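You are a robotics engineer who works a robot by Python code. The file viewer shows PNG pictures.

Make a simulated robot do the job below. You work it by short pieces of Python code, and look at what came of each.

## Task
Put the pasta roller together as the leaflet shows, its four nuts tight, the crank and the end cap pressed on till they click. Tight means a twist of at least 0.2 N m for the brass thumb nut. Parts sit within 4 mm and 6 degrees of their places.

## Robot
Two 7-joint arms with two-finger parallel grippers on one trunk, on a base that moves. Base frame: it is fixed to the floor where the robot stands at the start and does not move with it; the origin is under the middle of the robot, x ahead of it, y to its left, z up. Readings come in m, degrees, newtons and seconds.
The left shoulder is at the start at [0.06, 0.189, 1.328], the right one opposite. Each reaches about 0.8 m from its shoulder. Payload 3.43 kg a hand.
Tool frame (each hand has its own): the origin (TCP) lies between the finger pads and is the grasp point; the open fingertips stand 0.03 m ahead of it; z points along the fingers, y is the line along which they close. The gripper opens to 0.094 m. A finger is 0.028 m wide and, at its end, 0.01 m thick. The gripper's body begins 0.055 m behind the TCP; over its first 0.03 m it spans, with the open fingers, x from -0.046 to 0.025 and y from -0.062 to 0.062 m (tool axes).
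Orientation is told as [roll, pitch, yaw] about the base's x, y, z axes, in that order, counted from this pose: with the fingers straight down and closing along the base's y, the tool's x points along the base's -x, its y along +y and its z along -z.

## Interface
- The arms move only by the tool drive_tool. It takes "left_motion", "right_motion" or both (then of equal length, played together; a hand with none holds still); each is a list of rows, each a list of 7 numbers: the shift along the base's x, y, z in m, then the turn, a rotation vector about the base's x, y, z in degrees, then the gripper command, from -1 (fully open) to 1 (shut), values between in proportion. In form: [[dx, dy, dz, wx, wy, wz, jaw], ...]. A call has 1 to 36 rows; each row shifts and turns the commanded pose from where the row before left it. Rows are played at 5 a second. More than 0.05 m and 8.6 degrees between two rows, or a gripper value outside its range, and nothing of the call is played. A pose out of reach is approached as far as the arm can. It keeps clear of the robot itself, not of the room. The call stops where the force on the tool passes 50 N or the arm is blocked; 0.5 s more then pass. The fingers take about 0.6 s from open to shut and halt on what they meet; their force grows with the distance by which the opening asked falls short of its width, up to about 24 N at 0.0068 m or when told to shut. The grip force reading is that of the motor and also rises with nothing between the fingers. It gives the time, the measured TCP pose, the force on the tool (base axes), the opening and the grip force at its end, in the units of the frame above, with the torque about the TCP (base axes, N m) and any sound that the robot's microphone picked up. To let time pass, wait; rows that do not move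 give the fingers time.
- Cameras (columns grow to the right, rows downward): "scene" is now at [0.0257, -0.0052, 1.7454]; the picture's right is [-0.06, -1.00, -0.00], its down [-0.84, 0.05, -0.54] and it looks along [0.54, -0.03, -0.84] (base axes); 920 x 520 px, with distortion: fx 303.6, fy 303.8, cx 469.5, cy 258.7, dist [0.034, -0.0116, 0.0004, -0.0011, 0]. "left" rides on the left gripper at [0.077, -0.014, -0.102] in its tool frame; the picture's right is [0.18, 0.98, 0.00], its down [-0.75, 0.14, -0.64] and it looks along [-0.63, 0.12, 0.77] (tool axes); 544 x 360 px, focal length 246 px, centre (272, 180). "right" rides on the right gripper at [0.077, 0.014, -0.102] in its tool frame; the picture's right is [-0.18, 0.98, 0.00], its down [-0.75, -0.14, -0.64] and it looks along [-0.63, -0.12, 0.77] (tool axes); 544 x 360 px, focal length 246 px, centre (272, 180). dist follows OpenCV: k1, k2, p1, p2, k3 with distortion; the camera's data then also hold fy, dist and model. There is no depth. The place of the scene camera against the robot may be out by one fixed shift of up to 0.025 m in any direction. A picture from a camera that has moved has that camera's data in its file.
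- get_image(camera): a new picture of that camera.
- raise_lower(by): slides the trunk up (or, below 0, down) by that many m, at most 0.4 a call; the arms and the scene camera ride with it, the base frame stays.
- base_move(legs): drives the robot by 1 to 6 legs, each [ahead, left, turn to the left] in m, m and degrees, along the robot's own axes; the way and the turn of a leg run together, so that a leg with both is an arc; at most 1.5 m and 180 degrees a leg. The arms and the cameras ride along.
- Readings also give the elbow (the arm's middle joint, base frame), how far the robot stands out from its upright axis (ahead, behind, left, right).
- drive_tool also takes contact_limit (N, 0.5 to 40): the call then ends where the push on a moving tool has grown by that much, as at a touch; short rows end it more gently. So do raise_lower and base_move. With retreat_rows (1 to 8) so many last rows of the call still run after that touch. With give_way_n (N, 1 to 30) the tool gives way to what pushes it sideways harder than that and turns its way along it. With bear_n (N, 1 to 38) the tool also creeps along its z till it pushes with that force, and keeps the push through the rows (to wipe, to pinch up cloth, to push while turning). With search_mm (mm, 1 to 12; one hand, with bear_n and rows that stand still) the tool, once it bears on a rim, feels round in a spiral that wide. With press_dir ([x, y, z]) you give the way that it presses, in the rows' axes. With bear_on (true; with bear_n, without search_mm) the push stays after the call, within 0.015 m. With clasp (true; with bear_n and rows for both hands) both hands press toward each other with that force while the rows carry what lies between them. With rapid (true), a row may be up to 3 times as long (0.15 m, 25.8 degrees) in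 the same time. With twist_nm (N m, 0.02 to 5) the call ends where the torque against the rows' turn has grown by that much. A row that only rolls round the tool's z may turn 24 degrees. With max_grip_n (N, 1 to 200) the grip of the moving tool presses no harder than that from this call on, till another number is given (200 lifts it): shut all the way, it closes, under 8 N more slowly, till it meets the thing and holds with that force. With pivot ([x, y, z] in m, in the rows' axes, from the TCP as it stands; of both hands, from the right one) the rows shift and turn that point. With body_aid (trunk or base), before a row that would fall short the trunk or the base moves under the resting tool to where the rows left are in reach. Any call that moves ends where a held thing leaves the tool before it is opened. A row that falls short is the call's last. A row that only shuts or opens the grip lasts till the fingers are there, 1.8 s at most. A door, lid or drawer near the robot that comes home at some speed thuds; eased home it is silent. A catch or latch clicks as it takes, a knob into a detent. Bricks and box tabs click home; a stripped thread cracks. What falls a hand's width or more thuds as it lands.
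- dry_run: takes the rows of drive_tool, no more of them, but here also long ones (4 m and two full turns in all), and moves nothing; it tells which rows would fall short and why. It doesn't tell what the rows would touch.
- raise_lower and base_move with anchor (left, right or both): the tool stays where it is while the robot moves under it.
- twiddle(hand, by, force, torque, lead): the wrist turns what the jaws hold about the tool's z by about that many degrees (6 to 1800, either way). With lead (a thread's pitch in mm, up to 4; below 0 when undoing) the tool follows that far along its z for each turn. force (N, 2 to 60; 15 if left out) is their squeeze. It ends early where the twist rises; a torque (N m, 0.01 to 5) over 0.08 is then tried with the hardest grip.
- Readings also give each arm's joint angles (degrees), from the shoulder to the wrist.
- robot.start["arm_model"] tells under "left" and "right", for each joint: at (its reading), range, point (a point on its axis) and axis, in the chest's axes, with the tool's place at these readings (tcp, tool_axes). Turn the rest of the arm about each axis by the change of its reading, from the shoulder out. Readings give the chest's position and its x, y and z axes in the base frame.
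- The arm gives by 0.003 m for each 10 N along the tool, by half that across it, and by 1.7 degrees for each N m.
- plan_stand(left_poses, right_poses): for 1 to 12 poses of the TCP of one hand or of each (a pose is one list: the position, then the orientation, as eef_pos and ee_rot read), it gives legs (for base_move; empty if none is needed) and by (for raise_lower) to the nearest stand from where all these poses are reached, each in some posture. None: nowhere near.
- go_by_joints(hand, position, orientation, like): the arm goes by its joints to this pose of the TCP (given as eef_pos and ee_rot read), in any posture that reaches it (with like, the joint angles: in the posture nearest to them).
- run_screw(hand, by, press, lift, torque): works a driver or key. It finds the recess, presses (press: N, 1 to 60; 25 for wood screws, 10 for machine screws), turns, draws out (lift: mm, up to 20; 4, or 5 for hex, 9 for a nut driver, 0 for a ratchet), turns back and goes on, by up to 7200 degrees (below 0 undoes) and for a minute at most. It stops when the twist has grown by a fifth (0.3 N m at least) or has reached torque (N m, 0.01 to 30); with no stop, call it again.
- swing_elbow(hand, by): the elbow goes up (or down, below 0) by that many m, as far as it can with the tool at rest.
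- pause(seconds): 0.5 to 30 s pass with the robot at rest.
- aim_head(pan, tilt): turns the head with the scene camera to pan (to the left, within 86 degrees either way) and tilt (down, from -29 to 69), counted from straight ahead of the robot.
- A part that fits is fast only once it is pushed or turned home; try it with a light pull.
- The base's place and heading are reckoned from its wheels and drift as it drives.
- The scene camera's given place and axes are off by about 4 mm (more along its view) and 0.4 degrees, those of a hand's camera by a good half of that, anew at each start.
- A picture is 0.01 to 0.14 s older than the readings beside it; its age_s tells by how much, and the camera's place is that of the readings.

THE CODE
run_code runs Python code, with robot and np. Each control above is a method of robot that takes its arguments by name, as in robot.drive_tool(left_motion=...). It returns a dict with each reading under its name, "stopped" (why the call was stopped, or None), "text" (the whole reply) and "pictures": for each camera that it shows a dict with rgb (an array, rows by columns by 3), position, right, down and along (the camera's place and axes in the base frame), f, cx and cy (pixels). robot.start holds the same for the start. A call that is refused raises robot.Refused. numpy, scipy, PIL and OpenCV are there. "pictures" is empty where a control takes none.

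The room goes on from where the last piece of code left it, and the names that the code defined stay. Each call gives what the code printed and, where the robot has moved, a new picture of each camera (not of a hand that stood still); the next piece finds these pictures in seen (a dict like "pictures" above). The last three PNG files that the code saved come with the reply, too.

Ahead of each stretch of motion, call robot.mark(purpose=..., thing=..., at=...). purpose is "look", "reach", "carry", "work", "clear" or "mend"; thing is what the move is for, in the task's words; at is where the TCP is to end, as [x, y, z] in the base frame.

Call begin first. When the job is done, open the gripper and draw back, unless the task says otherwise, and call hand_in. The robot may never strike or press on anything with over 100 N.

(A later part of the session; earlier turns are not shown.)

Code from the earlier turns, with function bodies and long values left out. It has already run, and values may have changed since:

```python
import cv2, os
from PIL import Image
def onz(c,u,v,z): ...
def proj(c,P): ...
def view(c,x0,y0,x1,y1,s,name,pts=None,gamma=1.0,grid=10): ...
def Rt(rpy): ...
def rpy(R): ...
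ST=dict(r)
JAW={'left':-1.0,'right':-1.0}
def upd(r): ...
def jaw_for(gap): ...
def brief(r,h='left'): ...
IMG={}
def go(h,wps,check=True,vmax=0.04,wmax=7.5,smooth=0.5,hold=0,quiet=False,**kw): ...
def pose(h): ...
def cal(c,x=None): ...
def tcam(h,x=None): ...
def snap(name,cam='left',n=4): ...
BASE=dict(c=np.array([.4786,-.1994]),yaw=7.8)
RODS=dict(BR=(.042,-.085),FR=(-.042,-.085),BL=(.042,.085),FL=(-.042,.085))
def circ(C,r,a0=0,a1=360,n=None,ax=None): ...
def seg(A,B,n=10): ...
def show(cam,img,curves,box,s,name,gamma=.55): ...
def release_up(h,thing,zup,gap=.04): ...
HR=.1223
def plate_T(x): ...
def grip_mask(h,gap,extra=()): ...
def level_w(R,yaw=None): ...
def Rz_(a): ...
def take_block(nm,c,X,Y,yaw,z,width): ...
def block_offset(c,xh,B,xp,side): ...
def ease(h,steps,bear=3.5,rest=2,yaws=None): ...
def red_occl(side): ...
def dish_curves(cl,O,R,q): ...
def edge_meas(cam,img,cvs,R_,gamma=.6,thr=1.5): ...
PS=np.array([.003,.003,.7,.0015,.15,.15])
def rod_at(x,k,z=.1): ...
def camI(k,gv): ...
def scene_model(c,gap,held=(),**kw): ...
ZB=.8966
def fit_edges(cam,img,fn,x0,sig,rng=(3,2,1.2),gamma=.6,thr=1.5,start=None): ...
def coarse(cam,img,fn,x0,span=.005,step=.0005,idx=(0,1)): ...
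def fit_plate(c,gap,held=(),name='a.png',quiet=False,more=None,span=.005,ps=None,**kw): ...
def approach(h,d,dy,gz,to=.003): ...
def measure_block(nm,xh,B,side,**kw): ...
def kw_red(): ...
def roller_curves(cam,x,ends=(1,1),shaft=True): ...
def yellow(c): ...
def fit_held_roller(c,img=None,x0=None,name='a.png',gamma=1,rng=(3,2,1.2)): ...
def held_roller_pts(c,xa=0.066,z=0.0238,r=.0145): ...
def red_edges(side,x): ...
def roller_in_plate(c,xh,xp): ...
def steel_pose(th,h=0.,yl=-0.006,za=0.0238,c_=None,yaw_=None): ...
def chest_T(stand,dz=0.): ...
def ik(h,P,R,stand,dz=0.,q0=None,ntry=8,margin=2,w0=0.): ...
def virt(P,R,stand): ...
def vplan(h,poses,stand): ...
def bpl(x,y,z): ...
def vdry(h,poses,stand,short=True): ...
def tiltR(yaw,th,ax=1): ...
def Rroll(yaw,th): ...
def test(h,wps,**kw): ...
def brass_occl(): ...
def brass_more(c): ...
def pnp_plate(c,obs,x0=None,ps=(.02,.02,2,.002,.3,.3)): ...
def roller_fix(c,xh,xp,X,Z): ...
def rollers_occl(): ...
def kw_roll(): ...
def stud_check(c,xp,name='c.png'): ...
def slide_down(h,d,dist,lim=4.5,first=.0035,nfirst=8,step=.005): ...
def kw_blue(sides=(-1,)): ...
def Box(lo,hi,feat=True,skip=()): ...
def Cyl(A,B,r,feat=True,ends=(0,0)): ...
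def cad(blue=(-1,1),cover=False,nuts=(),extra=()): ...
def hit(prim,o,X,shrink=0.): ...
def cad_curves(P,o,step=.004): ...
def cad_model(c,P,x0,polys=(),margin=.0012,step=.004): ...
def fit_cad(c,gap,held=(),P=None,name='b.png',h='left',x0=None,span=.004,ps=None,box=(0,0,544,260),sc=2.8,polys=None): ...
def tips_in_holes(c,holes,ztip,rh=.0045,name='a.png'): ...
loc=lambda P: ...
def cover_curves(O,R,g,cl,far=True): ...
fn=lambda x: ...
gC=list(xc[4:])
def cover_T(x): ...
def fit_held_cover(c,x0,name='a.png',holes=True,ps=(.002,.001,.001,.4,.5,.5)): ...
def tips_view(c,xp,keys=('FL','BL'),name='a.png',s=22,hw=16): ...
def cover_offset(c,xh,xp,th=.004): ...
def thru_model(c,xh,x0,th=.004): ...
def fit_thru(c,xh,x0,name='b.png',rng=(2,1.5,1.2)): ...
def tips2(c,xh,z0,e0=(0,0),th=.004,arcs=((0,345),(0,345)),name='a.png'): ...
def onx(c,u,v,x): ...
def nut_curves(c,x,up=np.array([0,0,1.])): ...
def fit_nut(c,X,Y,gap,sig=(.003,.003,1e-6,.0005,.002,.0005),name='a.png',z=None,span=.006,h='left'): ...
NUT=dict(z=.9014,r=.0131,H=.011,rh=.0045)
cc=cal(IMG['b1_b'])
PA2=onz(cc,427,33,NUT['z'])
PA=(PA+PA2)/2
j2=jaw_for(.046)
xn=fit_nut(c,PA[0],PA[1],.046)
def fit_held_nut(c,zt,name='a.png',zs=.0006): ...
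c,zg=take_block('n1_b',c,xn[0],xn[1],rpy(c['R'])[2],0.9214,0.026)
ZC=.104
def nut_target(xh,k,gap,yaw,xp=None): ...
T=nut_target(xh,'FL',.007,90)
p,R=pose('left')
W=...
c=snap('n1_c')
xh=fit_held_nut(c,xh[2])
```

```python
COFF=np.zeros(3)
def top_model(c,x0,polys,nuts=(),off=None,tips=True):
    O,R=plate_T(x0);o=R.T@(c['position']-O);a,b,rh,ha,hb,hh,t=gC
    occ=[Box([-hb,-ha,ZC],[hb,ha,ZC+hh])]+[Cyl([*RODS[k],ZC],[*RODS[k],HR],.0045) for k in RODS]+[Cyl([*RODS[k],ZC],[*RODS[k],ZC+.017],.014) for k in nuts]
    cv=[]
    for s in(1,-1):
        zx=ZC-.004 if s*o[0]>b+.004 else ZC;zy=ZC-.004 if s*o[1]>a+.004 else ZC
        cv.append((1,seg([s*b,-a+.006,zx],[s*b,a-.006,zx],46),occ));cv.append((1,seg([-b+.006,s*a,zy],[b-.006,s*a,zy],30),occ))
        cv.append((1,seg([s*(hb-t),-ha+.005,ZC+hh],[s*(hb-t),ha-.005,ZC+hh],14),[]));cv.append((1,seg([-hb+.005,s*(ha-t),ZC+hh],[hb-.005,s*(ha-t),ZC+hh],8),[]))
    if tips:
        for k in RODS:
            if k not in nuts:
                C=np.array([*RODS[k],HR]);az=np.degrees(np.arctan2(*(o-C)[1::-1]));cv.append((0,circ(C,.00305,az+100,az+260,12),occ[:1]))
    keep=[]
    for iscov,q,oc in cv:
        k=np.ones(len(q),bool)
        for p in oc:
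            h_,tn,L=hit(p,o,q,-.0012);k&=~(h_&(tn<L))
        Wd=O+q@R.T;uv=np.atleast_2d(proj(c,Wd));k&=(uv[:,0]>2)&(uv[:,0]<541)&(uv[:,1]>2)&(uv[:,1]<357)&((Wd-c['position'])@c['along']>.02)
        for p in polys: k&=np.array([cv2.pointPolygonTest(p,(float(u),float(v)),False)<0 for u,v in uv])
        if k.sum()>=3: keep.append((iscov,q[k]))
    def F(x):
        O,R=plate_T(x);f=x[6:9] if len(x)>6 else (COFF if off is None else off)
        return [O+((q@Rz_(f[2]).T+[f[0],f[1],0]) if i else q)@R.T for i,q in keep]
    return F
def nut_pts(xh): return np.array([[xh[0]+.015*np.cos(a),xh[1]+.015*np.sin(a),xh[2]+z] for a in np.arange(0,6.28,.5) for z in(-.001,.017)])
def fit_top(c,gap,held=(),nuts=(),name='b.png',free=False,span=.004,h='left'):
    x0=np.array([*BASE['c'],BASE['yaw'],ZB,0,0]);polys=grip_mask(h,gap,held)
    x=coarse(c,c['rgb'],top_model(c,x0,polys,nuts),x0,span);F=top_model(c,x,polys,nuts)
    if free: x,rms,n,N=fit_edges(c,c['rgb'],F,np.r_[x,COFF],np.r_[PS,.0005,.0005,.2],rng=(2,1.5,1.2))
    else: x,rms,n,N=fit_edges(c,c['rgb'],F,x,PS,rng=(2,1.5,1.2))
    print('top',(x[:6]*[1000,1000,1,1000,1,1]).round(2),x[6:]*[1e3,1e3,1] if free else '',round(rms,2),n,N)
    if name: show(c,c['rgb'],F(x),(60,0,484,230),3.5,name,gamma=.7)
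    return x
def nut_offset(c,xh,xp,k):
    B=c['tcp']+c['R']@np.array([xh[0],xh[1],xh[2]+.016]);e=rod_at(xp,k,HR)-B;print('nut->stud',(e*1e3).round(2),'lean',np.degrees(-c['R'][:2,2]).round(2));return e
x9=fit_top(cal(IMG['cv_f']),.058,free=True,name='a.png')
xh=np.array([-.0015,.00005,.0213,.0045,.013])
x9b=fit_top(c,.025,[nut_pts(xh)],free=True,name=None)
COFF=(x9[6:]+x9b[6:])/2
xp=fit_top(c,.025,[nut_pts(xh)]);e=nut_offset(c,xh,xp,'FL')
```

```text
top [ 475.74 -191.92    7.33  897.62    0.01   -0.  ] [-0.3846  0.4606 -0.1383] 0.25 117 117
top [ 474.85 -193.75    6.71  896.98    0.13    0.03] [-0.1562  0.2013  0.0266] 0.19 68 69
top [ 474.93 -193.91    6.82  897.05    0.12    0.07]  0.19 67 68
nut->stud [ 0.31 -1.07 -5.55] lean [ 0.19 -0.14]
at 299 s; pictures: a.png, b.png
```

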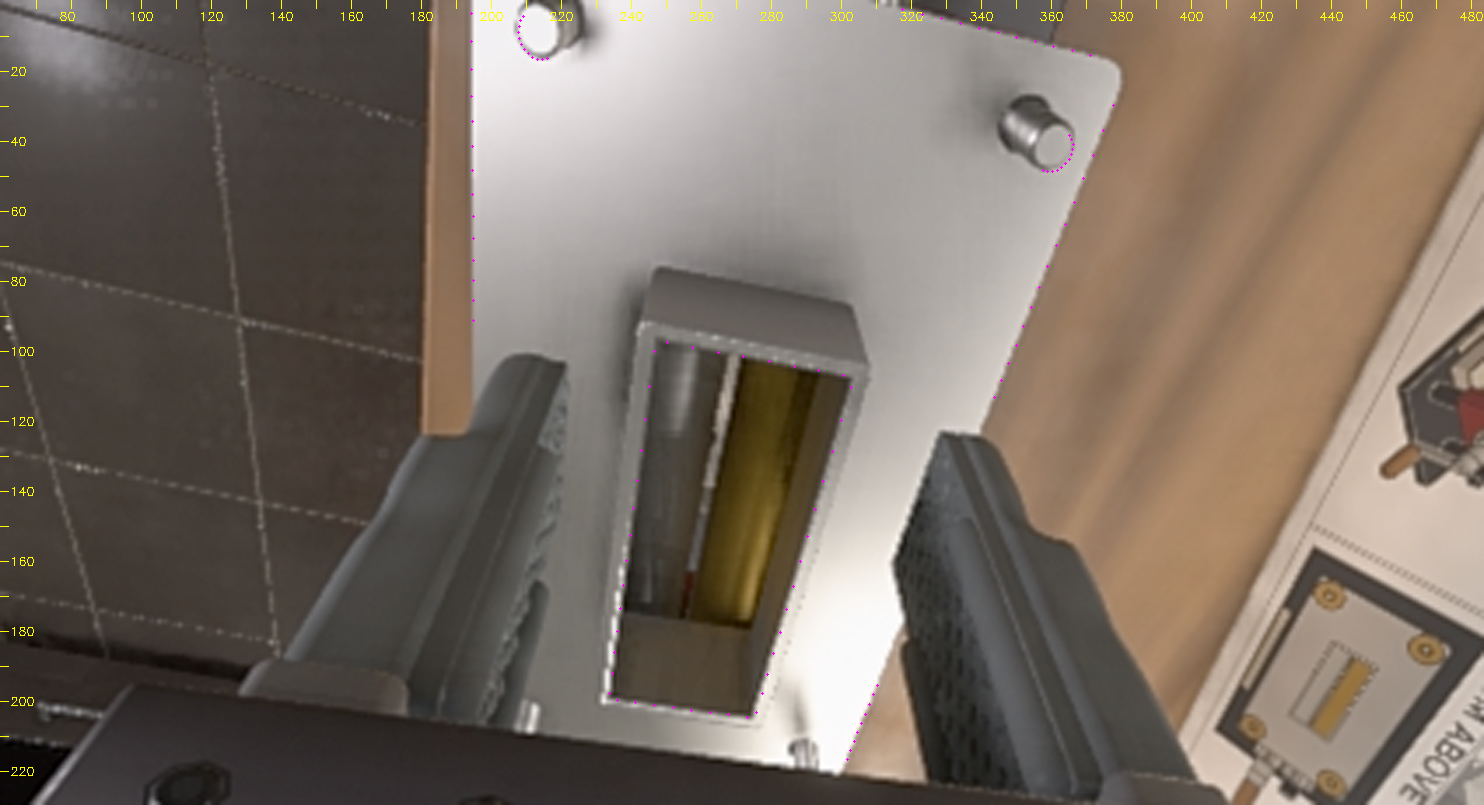

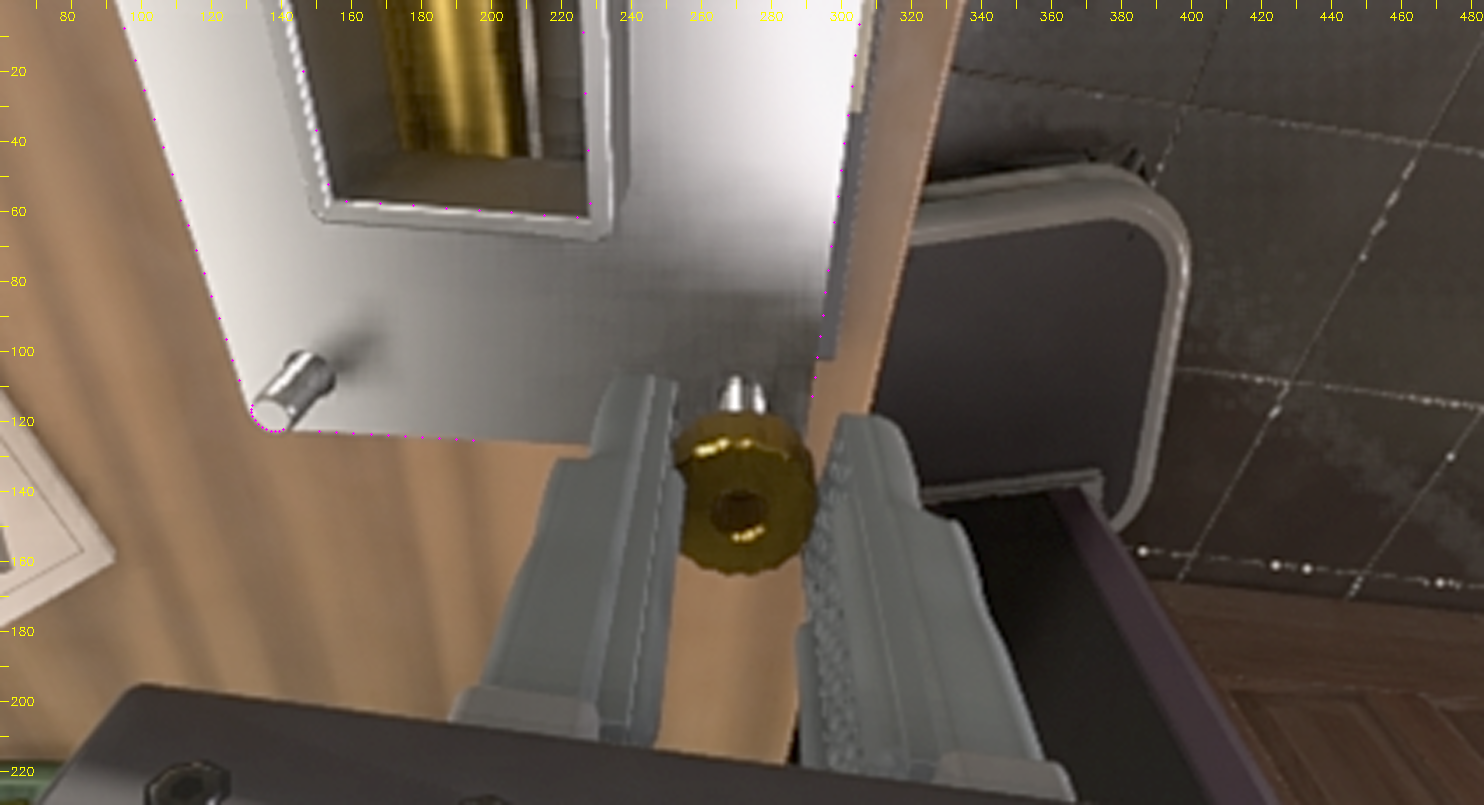

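```python
rows=[[e[0],e[1],-.002,0,0,0,1]]+[[0,0,-.002,0,0,0,1]]*10
r=upd(robot.drive_tool(left_motion=[[float(v) for v in q] for q in rows],contact_limit=3.5));brief(r)
c=snap('n1_d');print(c['tcp'],rpy(c['R']))
xh2=fit_held_nut(c,xh[2])
xp=fit_top(c,.025,[nut_pts(xh)]);e=nut_offset(c,xh,xp,'FL')
```

```text
stop: stopped in row 11 (left hand): the force on the tool changed by as much as was asked; the commanded pose now lies on the row's line, as far along as the tool got | t 302.1 | pos [0.4224, -0.1174, 1.0428] rot [0.2, -0.1, 90.1] F [-0.2, 0.8, -1.0] T [0.04, 0.04, 0.03] gap 0.0249 gf 24.3 q [8.2, 36.9, 23.8, 104.6, 0.6, 14.7, 152.6]
   > left joints allow a turn about the tool's z of: [320.0, -20.0]
   > stopped in row 11 (left hand): the force on the tool changed by as much as was asked; the commanded pose now lies on the row's line, as far along as the tool got
[ 0.4223 -0.116   1.0438] [ 0.1806 -0.156  90.2058]
held nut [-1.41 -0.02 21.24  4.53 12.86] 0.34 42 42
top [ 474.56 -193.61    7.04  897.29    0.03   -0.04]  0.19 66 66
nut->stud [ 0.24 -0.08 13.12] lean [ 0.18 -0.16]
at 302 s; pictures: scene, left, a.png, b.png
```

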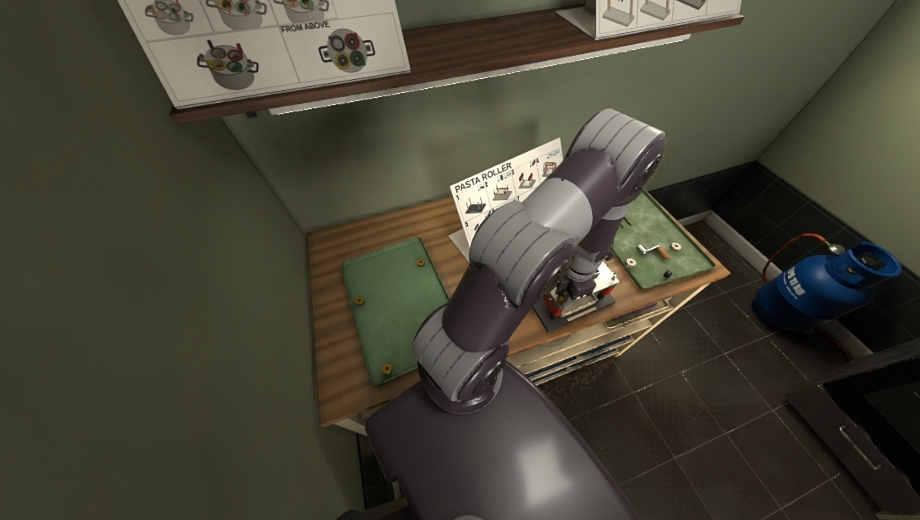

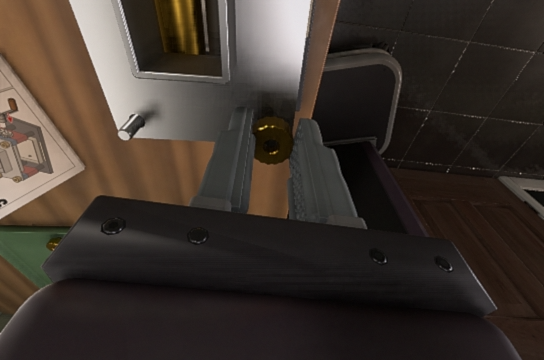

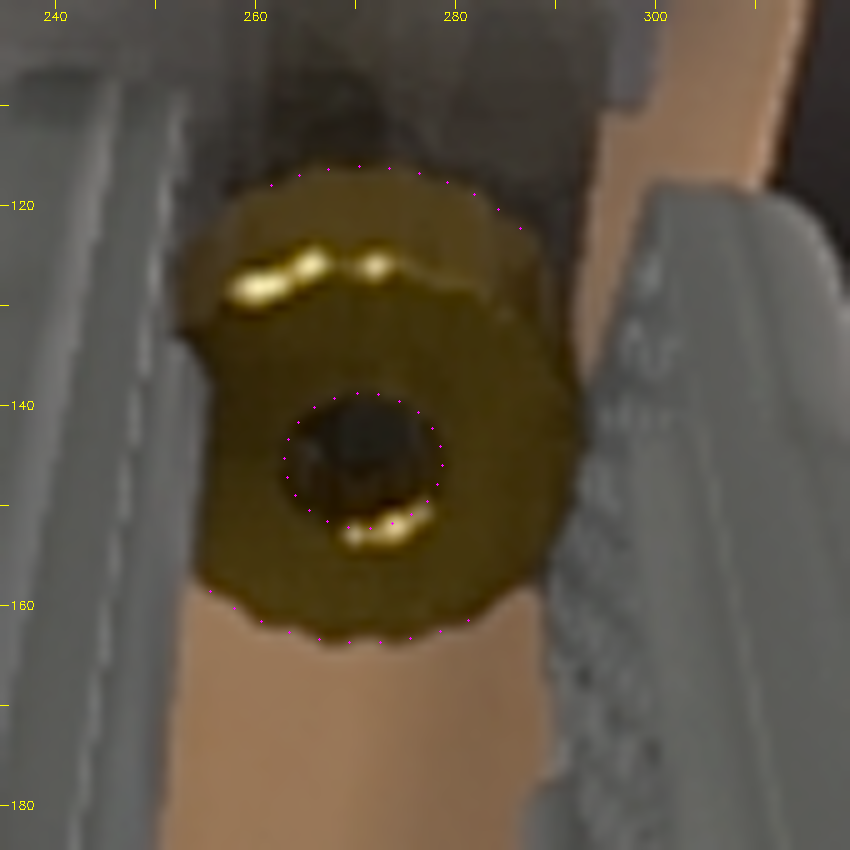

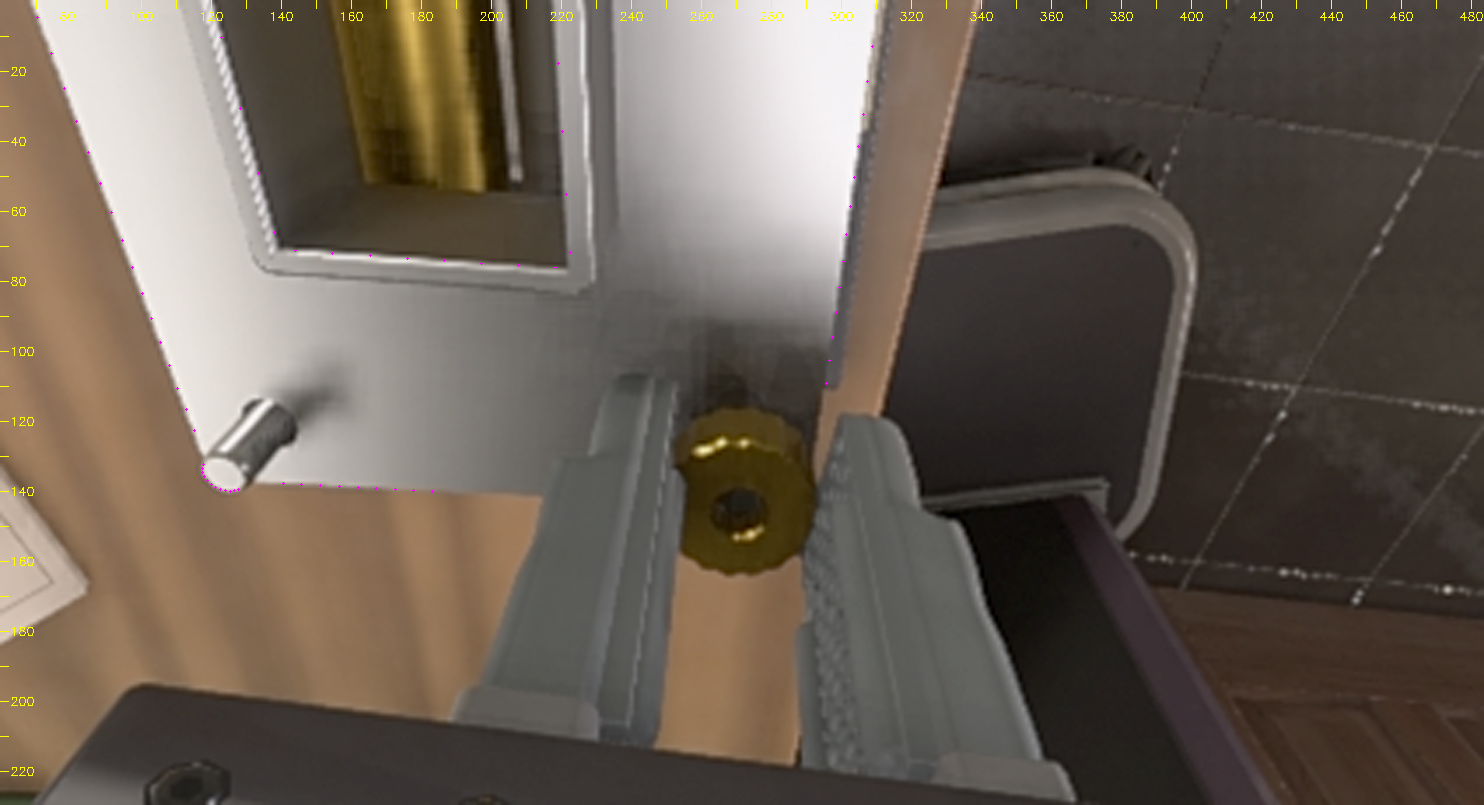

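```python
robot.mark(purpose='work',thing='thumb nut',at=[0.4224,-0.1146,1.038])
piv=c['R']@np.array([xh[0],xh[1],0.]);print(piv)
rows=[[0,0,0,0,0,-w_,1] for w_ in [10,18]+[23]*11+[18,10]]
try:
    r=upd(robot.drive_tool(left_motion=rows,pivot=[float(v) for v in piv],bear_n=3,twist_nm=0.2));brief(r)
    c=snap('n1_e');print(c['tcp'],rpy(c['R']))
    xh2=fit_held_nut(c,xh[2])
    xp=fit_top(c,.025,[nut_pts(xh)]);e=nut_offset(c,xh,xp,'FL')
except robot.Refused as ex: print('refused',ex)
```

```text
[-0.0001  0.0015  0.    ]
stop: None | t 305.5 | pos [0.4242, -0.1159, 1.0423] rot [-0.2, -0.1, 140.9] F [-1.8, 2.6, 2.1] T [0.16, -0.07, 0.02] gap 0.0234 gf 23.6 q [8.4, 35.1, 27.7, 102.1, -0.1, 15.2, -156.1]
   > left joints allow a turn about the tool's z of: [10.0, -320.0]
[ 0.4246 -0.1139  1.042 ] [ -0.1486  -0.2555 141.0052]
held nut [-0.41  0.31 21.22  4.31 13.11] 0.45 41 42
top [ 475.37 -192.87    7.05  895.6    -0.18    0.26]  0.12 51 51
nut->stud [ 0.5  -0.47 13.16] lean [ 0.11 -0.28]
at 306 s; pictures: scene, left, a.png, b.png
```

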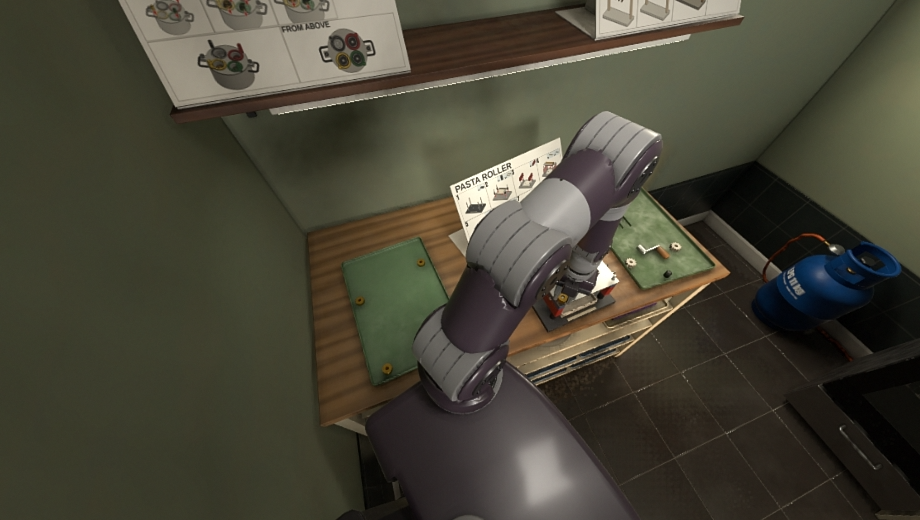

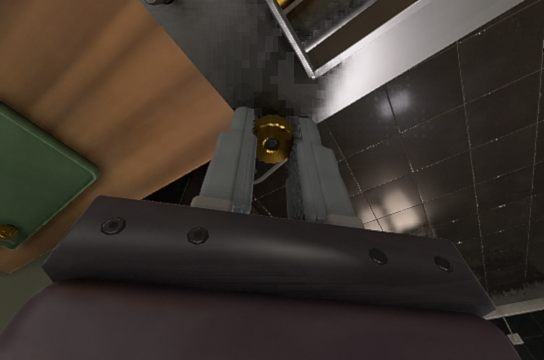

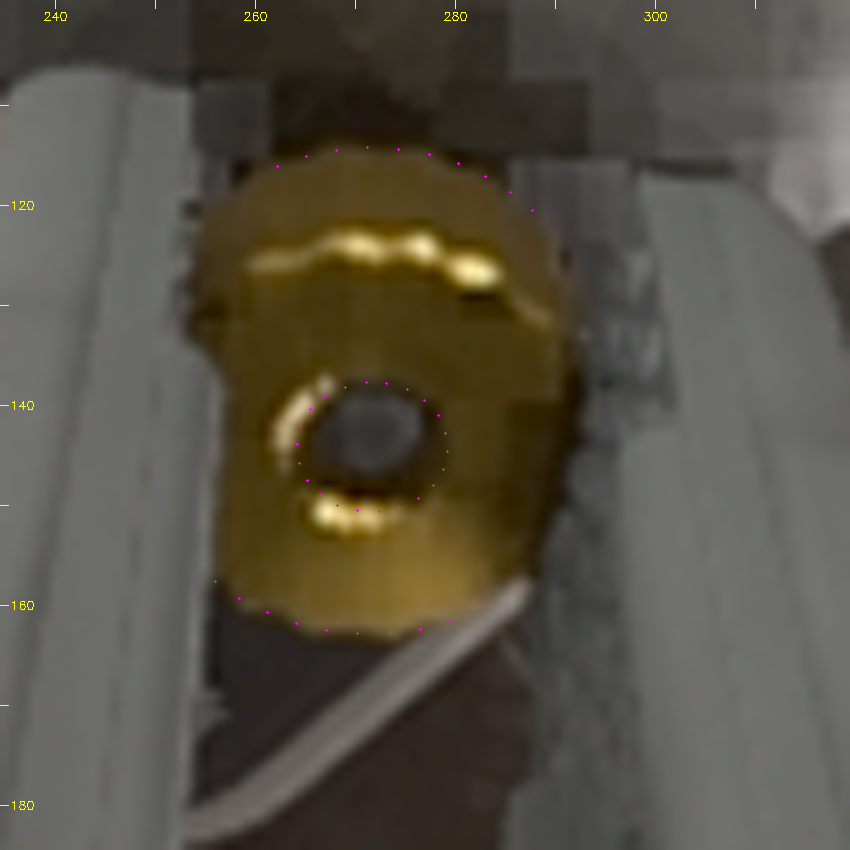

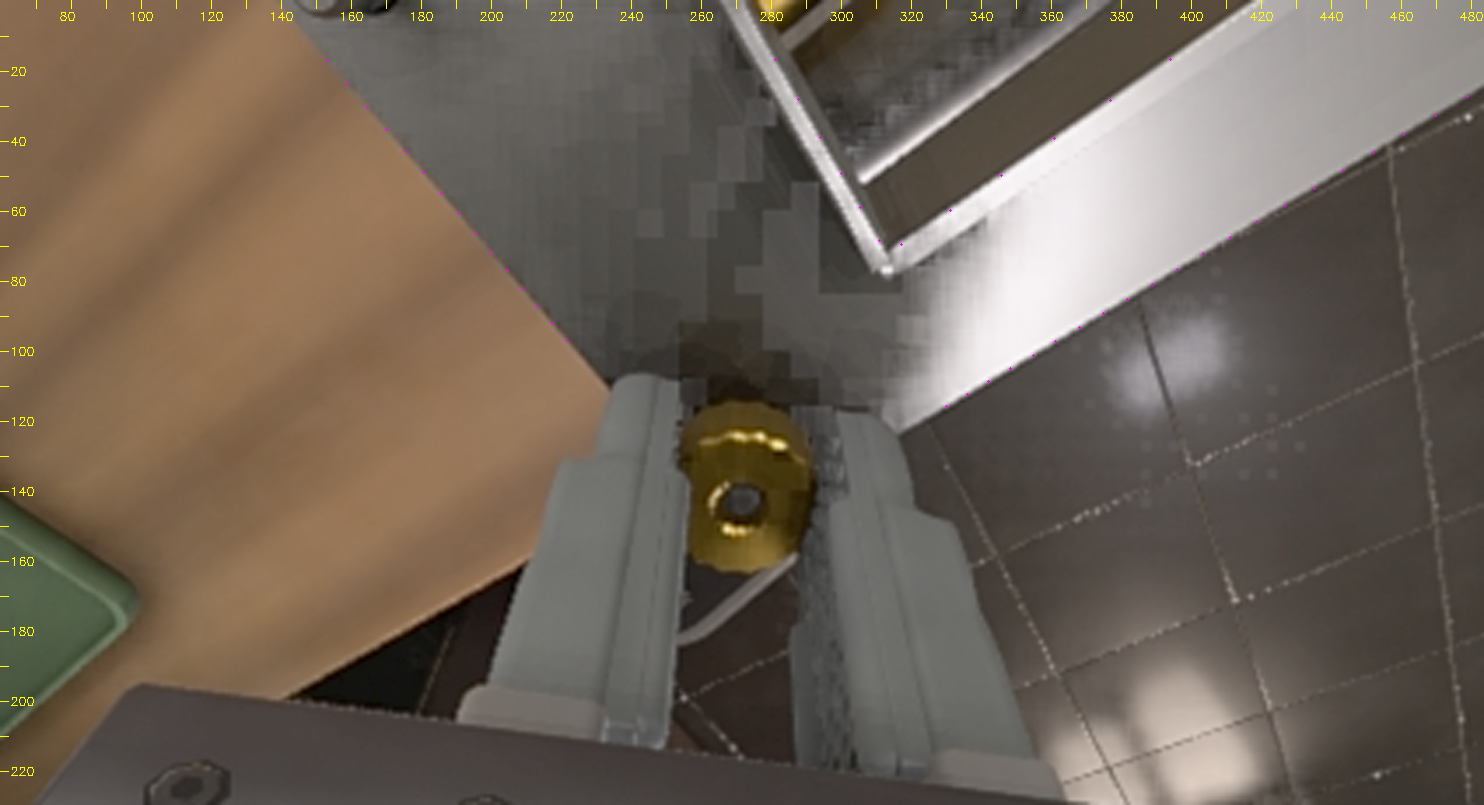

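```python
r=upd(robot.twiddle(hand='left',by=1800,force=15,torque=0.3,lead=1.25));brief(r);print(r['text'][:1500])
c=snap('n1_f');print(c['tcp'],rpy(c['R']));Image.fromarray(c['rgb']).resize((1088,720),Image.BICUBIC).save('a.png')
```

```text
stop: None | t 367.7 | pos [0.4233, -0.1147, 1.0397] rot [-0.4, -0.8, 150.1] F [-0.1, 0.9, 0.1] T [0.01, 0.03, -0.01] gap 0.0377 gf 0.2 q [8.3, 29.3, 38.8, 94.4, 0.6, 18.3, -147.6]
   > fingers rolled: 1070.0
   > strokes: 7
time_s: 367.7
left_eef_pos: [0.4233, -0.1147, 1.0397]
left_ee_rot: [-0.4, -0.8, 150.1]
left_contact_force: [-0.1, 0.9, 0.1]
left_mean force: [-0.02, 0.18, -0.04]
left_wrist_torque: [0.01, 0.03, -0.01]
left_finger_gap: 0.0377
left_gripper_force: 0.2
left_joint angles: [8.3, 29.3, 38.8, 94.4, 0.6, 18.3, -147.6]
left_elbow: [0.372, -0.0121, 1.4936]
right_eef_pos: [-0.2839, -0.2286, 1.1352]
right_ee_rot: [0.0, 0.2, -71.1]
right_contact_force: [-0.2, 0.2, -0.1]
right_mean force: [0.0, -0.02, -0.19]
right_wrist_torque: [-0.01, 0.02, -0.02]
right_finger_gap: 0.0942
right_gripper_force: 0.1
right_joint angles: [51.0, 23.4, 21.0, 107.3, -0.1, 28.2, -51.0]
right_elbow: [-0.2, -0.0933, 1.5638]
trunk travel left (down, up): [-0.9, 0.09]
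robot x, y, heading: [0.064, 0.1924, -71.5]
stands out: [0.481, 0.254, 0.327, 0.53]
chest position: [0.0653, 0.1908, 1.3273]
chest axes: [[0.3227, -0.9465, -0.0014], [0.9465, 0.3227, 0.0007], [-0.0002, -0.0015, 1.0]]
head pan, tilt: [55.0, 54.9]
fingers rolled: 1070.0
strokes: 7
[ 0.4218 -0.1137  1.04  ] [ -0.2866  -0.9978 150.1761]
at 368 s; pictures: scene, left, a.png
```

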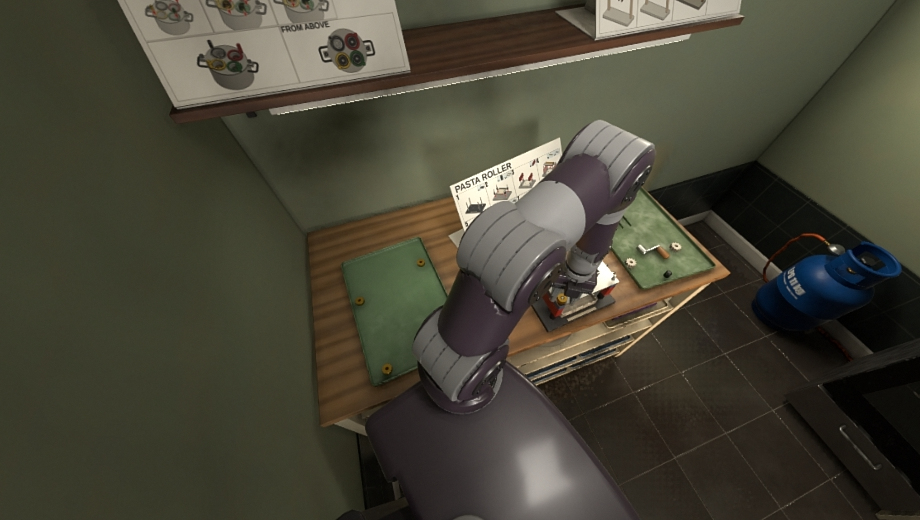

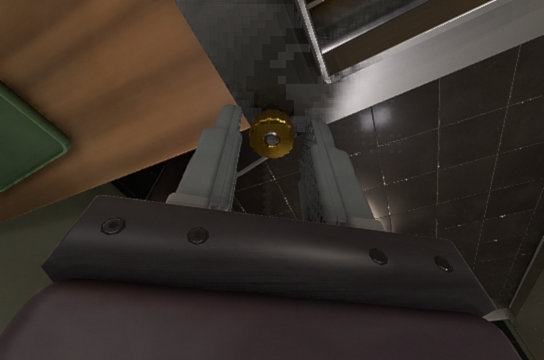

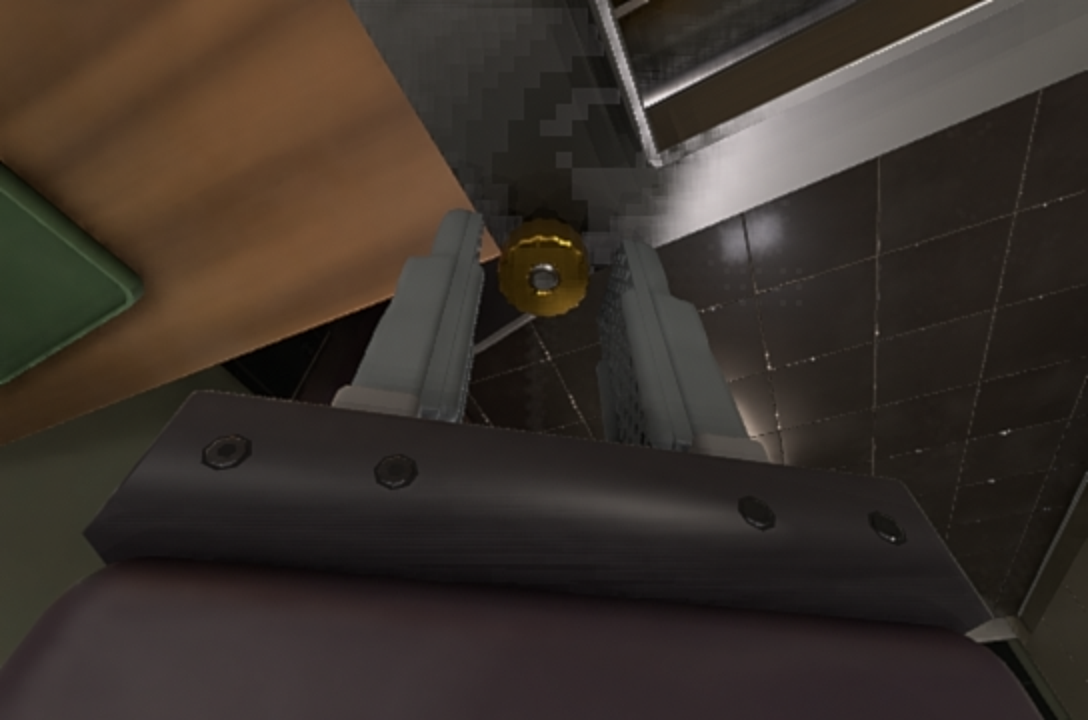

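```python
xp=fit_top(c,.0377,[nut_pts([.002,0,.022])],nuts=('FL',))
S=(rod_at(xp,'FL',HR)-c['tcp'])@c['R'];print('stud top in tool',S*1e3)
tc=tcam('left')
fn=lambda x:[circ([x[0],x[1],x[2]],x[4],100,260,20),circ([x[0],x[1],x[2]+.0112],x[4],-60,60,14),circ([x[0],x[1],x[3]],.0030,0,345,16)]
x,rms,n,N=fit_edges(tc,c['rgb'],fn,[S[0],S[1],S[2]+.001,S[2],.0129],[.001,.001,.002,.0003,.0002],rng=(2.5,1.5,1.2));print(x*1e3,rms,n,N)
show(tc,c['rgb'],fn(x),(235,95,320,175),11,'a.png',gamma=.7)
print((np.array([0,0,1.])@c['R']))
```

```text
top [ 474.52 -193.51    7.1   895.33   -0.2     0.29]  0.11 54 54
stud top in tool [ 1.4954 -0.3311 22.3495]
[ 1.7001 -0.1343 23.51   22.2919 13.0872] 0.34901192492898814 48 50
[-0.0174 -0.005  -0.9998]
at 368 s; pictures: b.png, a.png
```

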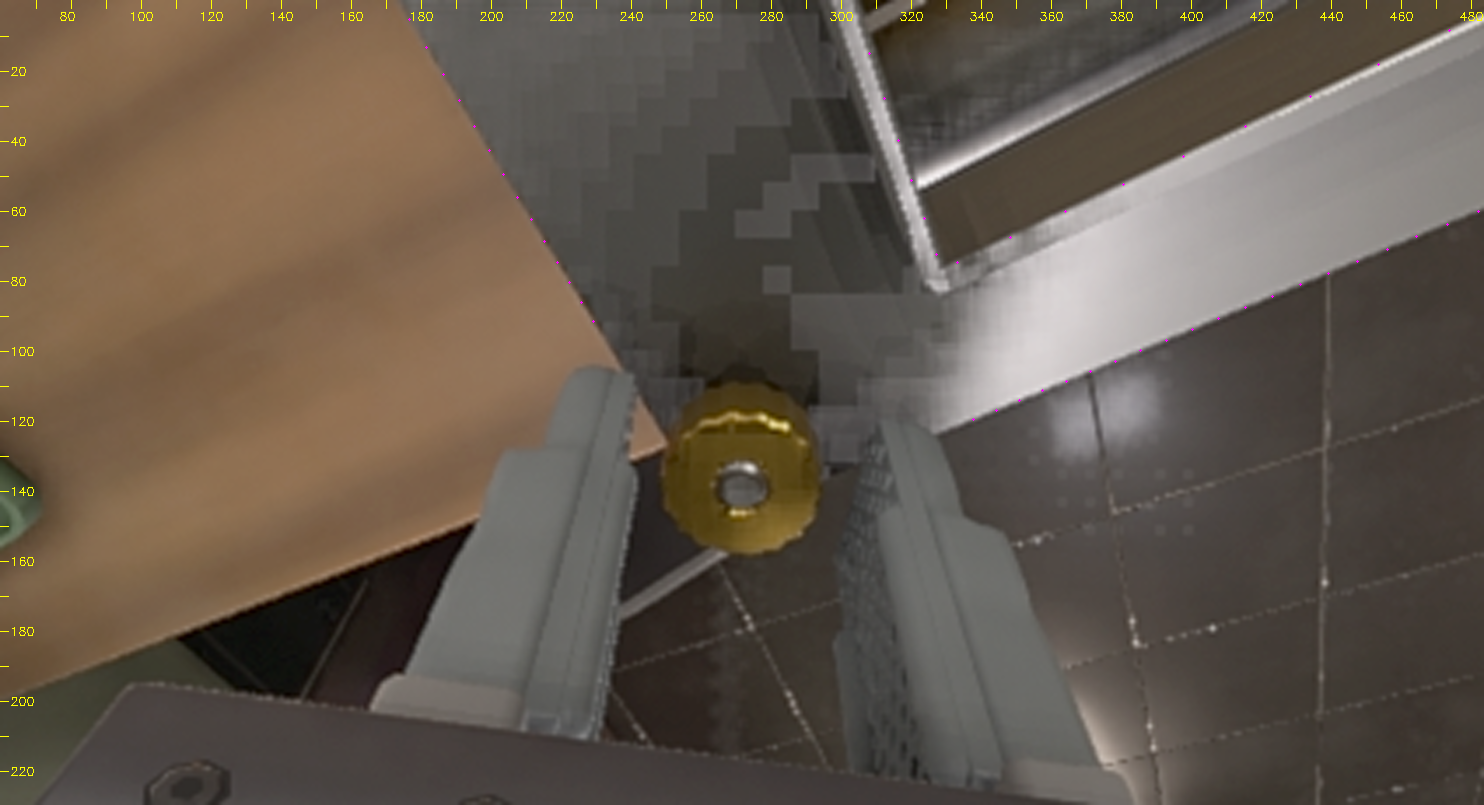

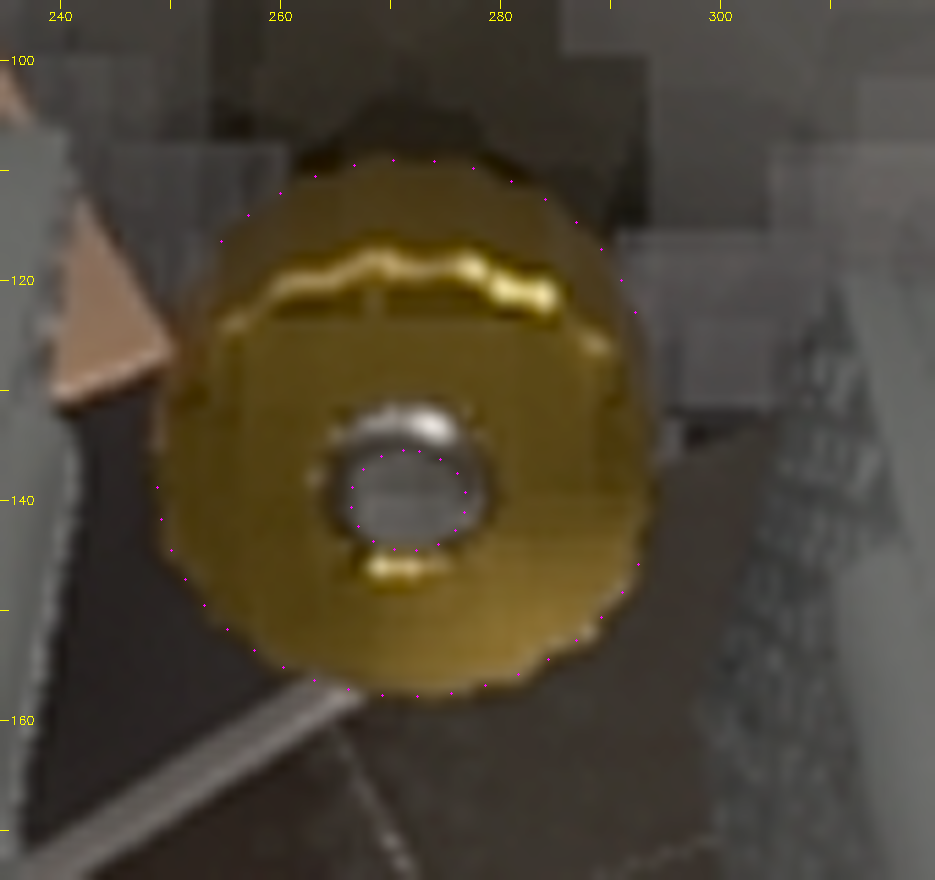

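```python
def wind_back(h,shift=(0,0,0),w=(0,0,0),to=160,gap=.036,grip_gap=.0215):
    j7=ST[h+'_joint angles'][6];amt=to-j7;n=int(np.ceil(amt/23.5));jo=jaw_for(gap)
    rows=[[*map(float,shift),*map(float,w),jo]]+[[0,0,0,0,0,amt/n,jo]]*n+[[0,0,0,0,0,0,jaw_for(grip_gap)]]
    r=upd(robot.drive_tool(**{h+'_motion':rows}));JAW[h]=rows[-1][6];brief(r,h);return r
def turn_on(h,to=-160,twist=.12,rate=23.5,jaw=None,**kw):
    j7=ST[h+'_joint angles'][6];amt=j7-to;n=int(np.ceil(amt/rate));j=JAW[h] if jaw is None else jaw
    r=upd(robot.drive_tool(**{h+'_motion':[[0,0,0,0,0,-amt/n,j]]*min(n,36)},twist_nm=twist,**kw));JAW[h]=j;brief(r,h);return r
d=c['R']@np.array([.00165,-.0002,.0235])+[0,0,.0205];w=level_w(c['R']);print(d,w)
r=wind_back('left',d,w*.9)
r=turn_on('left')
c=snap('n1_g');print(c['tcp'],rpy(c['R']))
```

```text
[ 0.0012 -0.0003 -0.003 ] [-0.7449 -0.7231  0.0025]
stop: None | t 371.8 | pos [0.4231, -0.1155, 1.0365] rot [0.2, 0.4, 98.0] F [-1.0, -2.3, 0.4] T [-0.05, 0.04, 0.04] gap 0.0243 gf 9.0 q [8.5, 29.0, 39.8, 94.5, 1.5, 16.3, 159.3]
   > left joints allow a turn about the tool's z of: [330.0, -10.0]
stop: stopped in row 6 (left hand): the torque grew by the amount asked; the commanded pose is now the measured one | t 373.3 | pos [0.4233, -0.1142, 1.037] rot [0.0, 0.2, 10.3] F [-0.3, -0.4, 3.2] T [0.0, 0.0, 0.13] gap 0.0244 gf 12.0 q [8.4, 28.9, 40.3, 93.8, 0.5, 17.0, 72.5]
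   > left joints allow a turn about the tool's z of: [240.0, -100.0]
   > stopped in row 6 (left hand): the torque grew by the amount asked; the commanded pose is now the measured one
[ 0.4233 -0.1146  1.0364] [ 0.013   0.0571 10.3628]
at 374 s; pictures: scene, left
```

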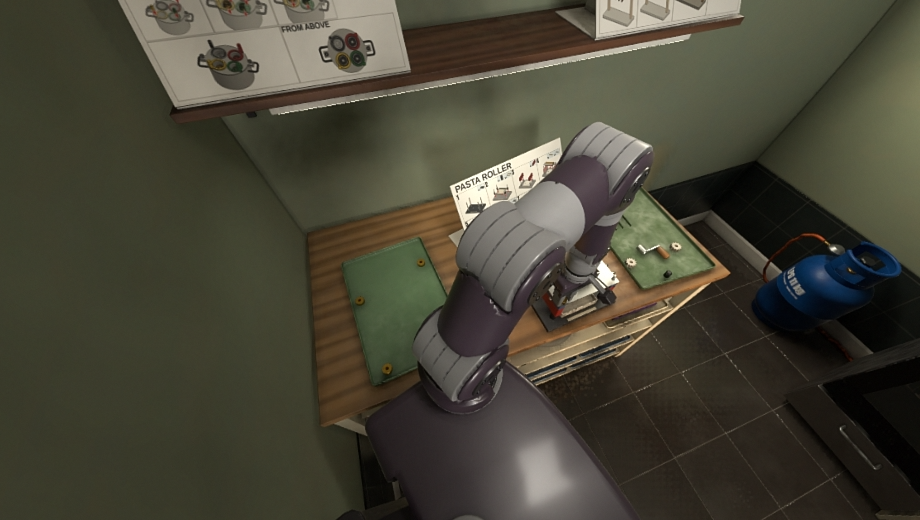

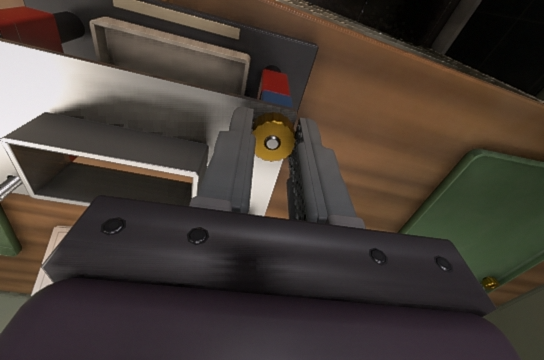

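```python
r=upd(robot.drive_tool(left_motion=[[0,0,0,0,0,0,1]]+[[0,0,0,0,0,-4,1]]*25,twist_nm=0.2));JAW['left']=1;brief(r)
c=snap('n1_h');print(c['tcp'],rpy(c['R']))
view(c,225,50,335,180,8,'a.png',gamma=.7)
```

```text
stop: stopped in row 4 (left hand): the torque grew by the amount asked; the commanded pose is now the measured one | t 375.1 | pos [0.4234, -0.1143, 1.037] rot [0.0, 0.0, 2.3] F [0.0, -1.7, -1.3] T [-0.06, 0.03, 0.08] gap 0.0237 gf 22.9 q [8.5, 28.7, 40.4, 94.0, 0.4, 16.9, 64.6]
   > left joints allow a turn about the tool's z of: [230.0, -100.0]
   > stopped in row 4 (left hand): the torque grew by the amount asked; the commanded pose is now the measured one
[ 0.4239 -0.1142  1.0364] [ 0.0289 -0.0508  2.4793]
at 376 s; pictures: scene, left, a.png
```

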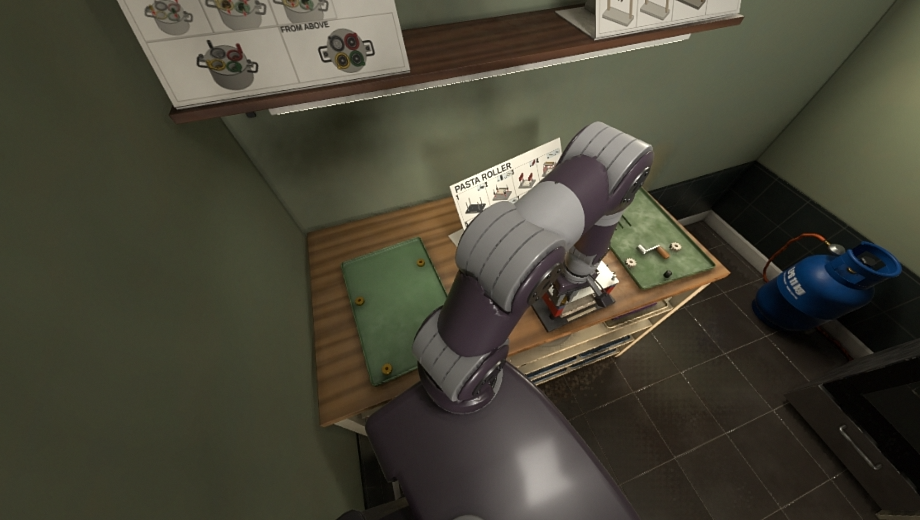

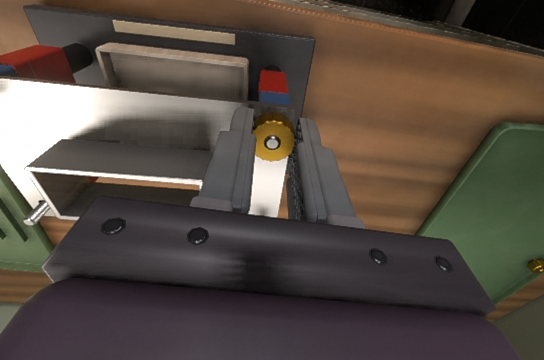

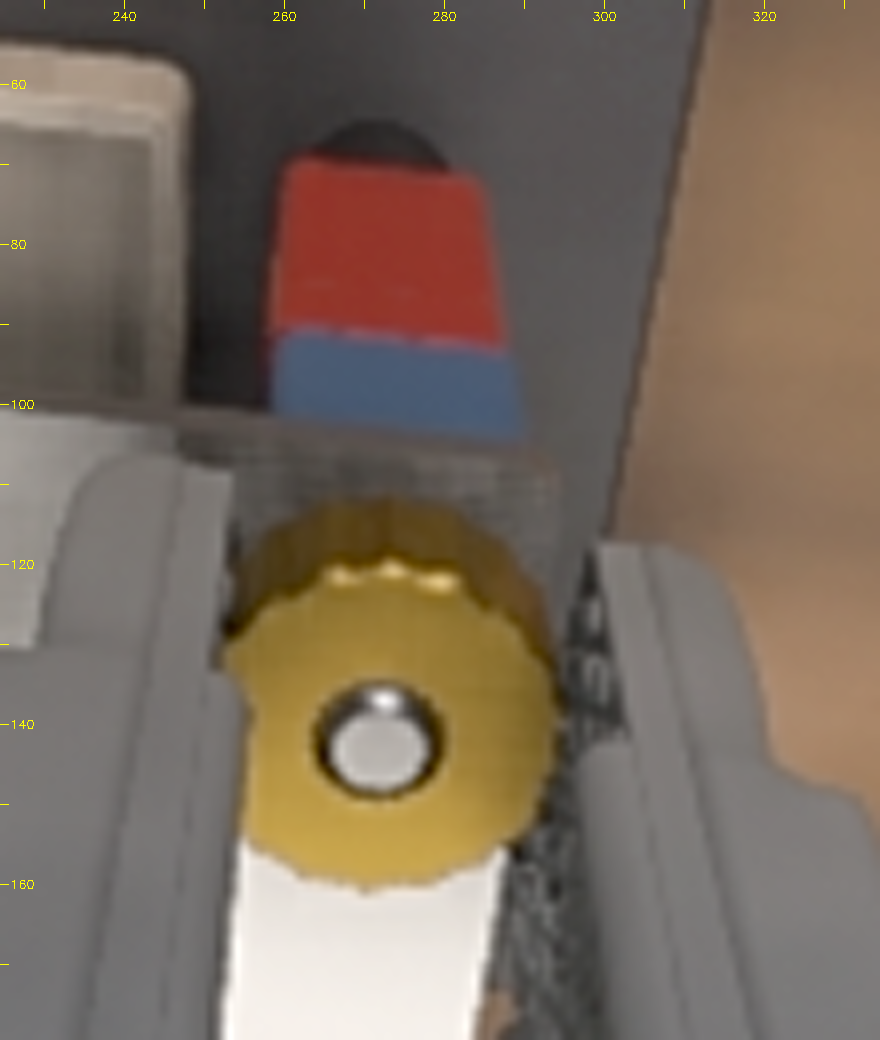

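```python
r=upd(robot.drive_tool(left_motion=[[0,0,0,0,0,-2,1]]*2));brief(r)
c=snap('n1_i');view(c,225,50,335,180,8,'a.png',gamma=.7)
```

```text
stop: None | t 376.2 | pos [0.4234, -0.1143, 1.037] rot [0.1, 0.2, -1.3] F [0.4, 0.2, 0.8] T [-0.01, 0.01, 0.31] gap 0.0238 gf 23.4 q [8.4, 28.8, 40.3, 93.9, 0.3, 17.0, 61.2]
   > left joints allow a turn about the tool's z of: [230.0, -110.0]
at 377 s; pictures: scene, left, a.png
```

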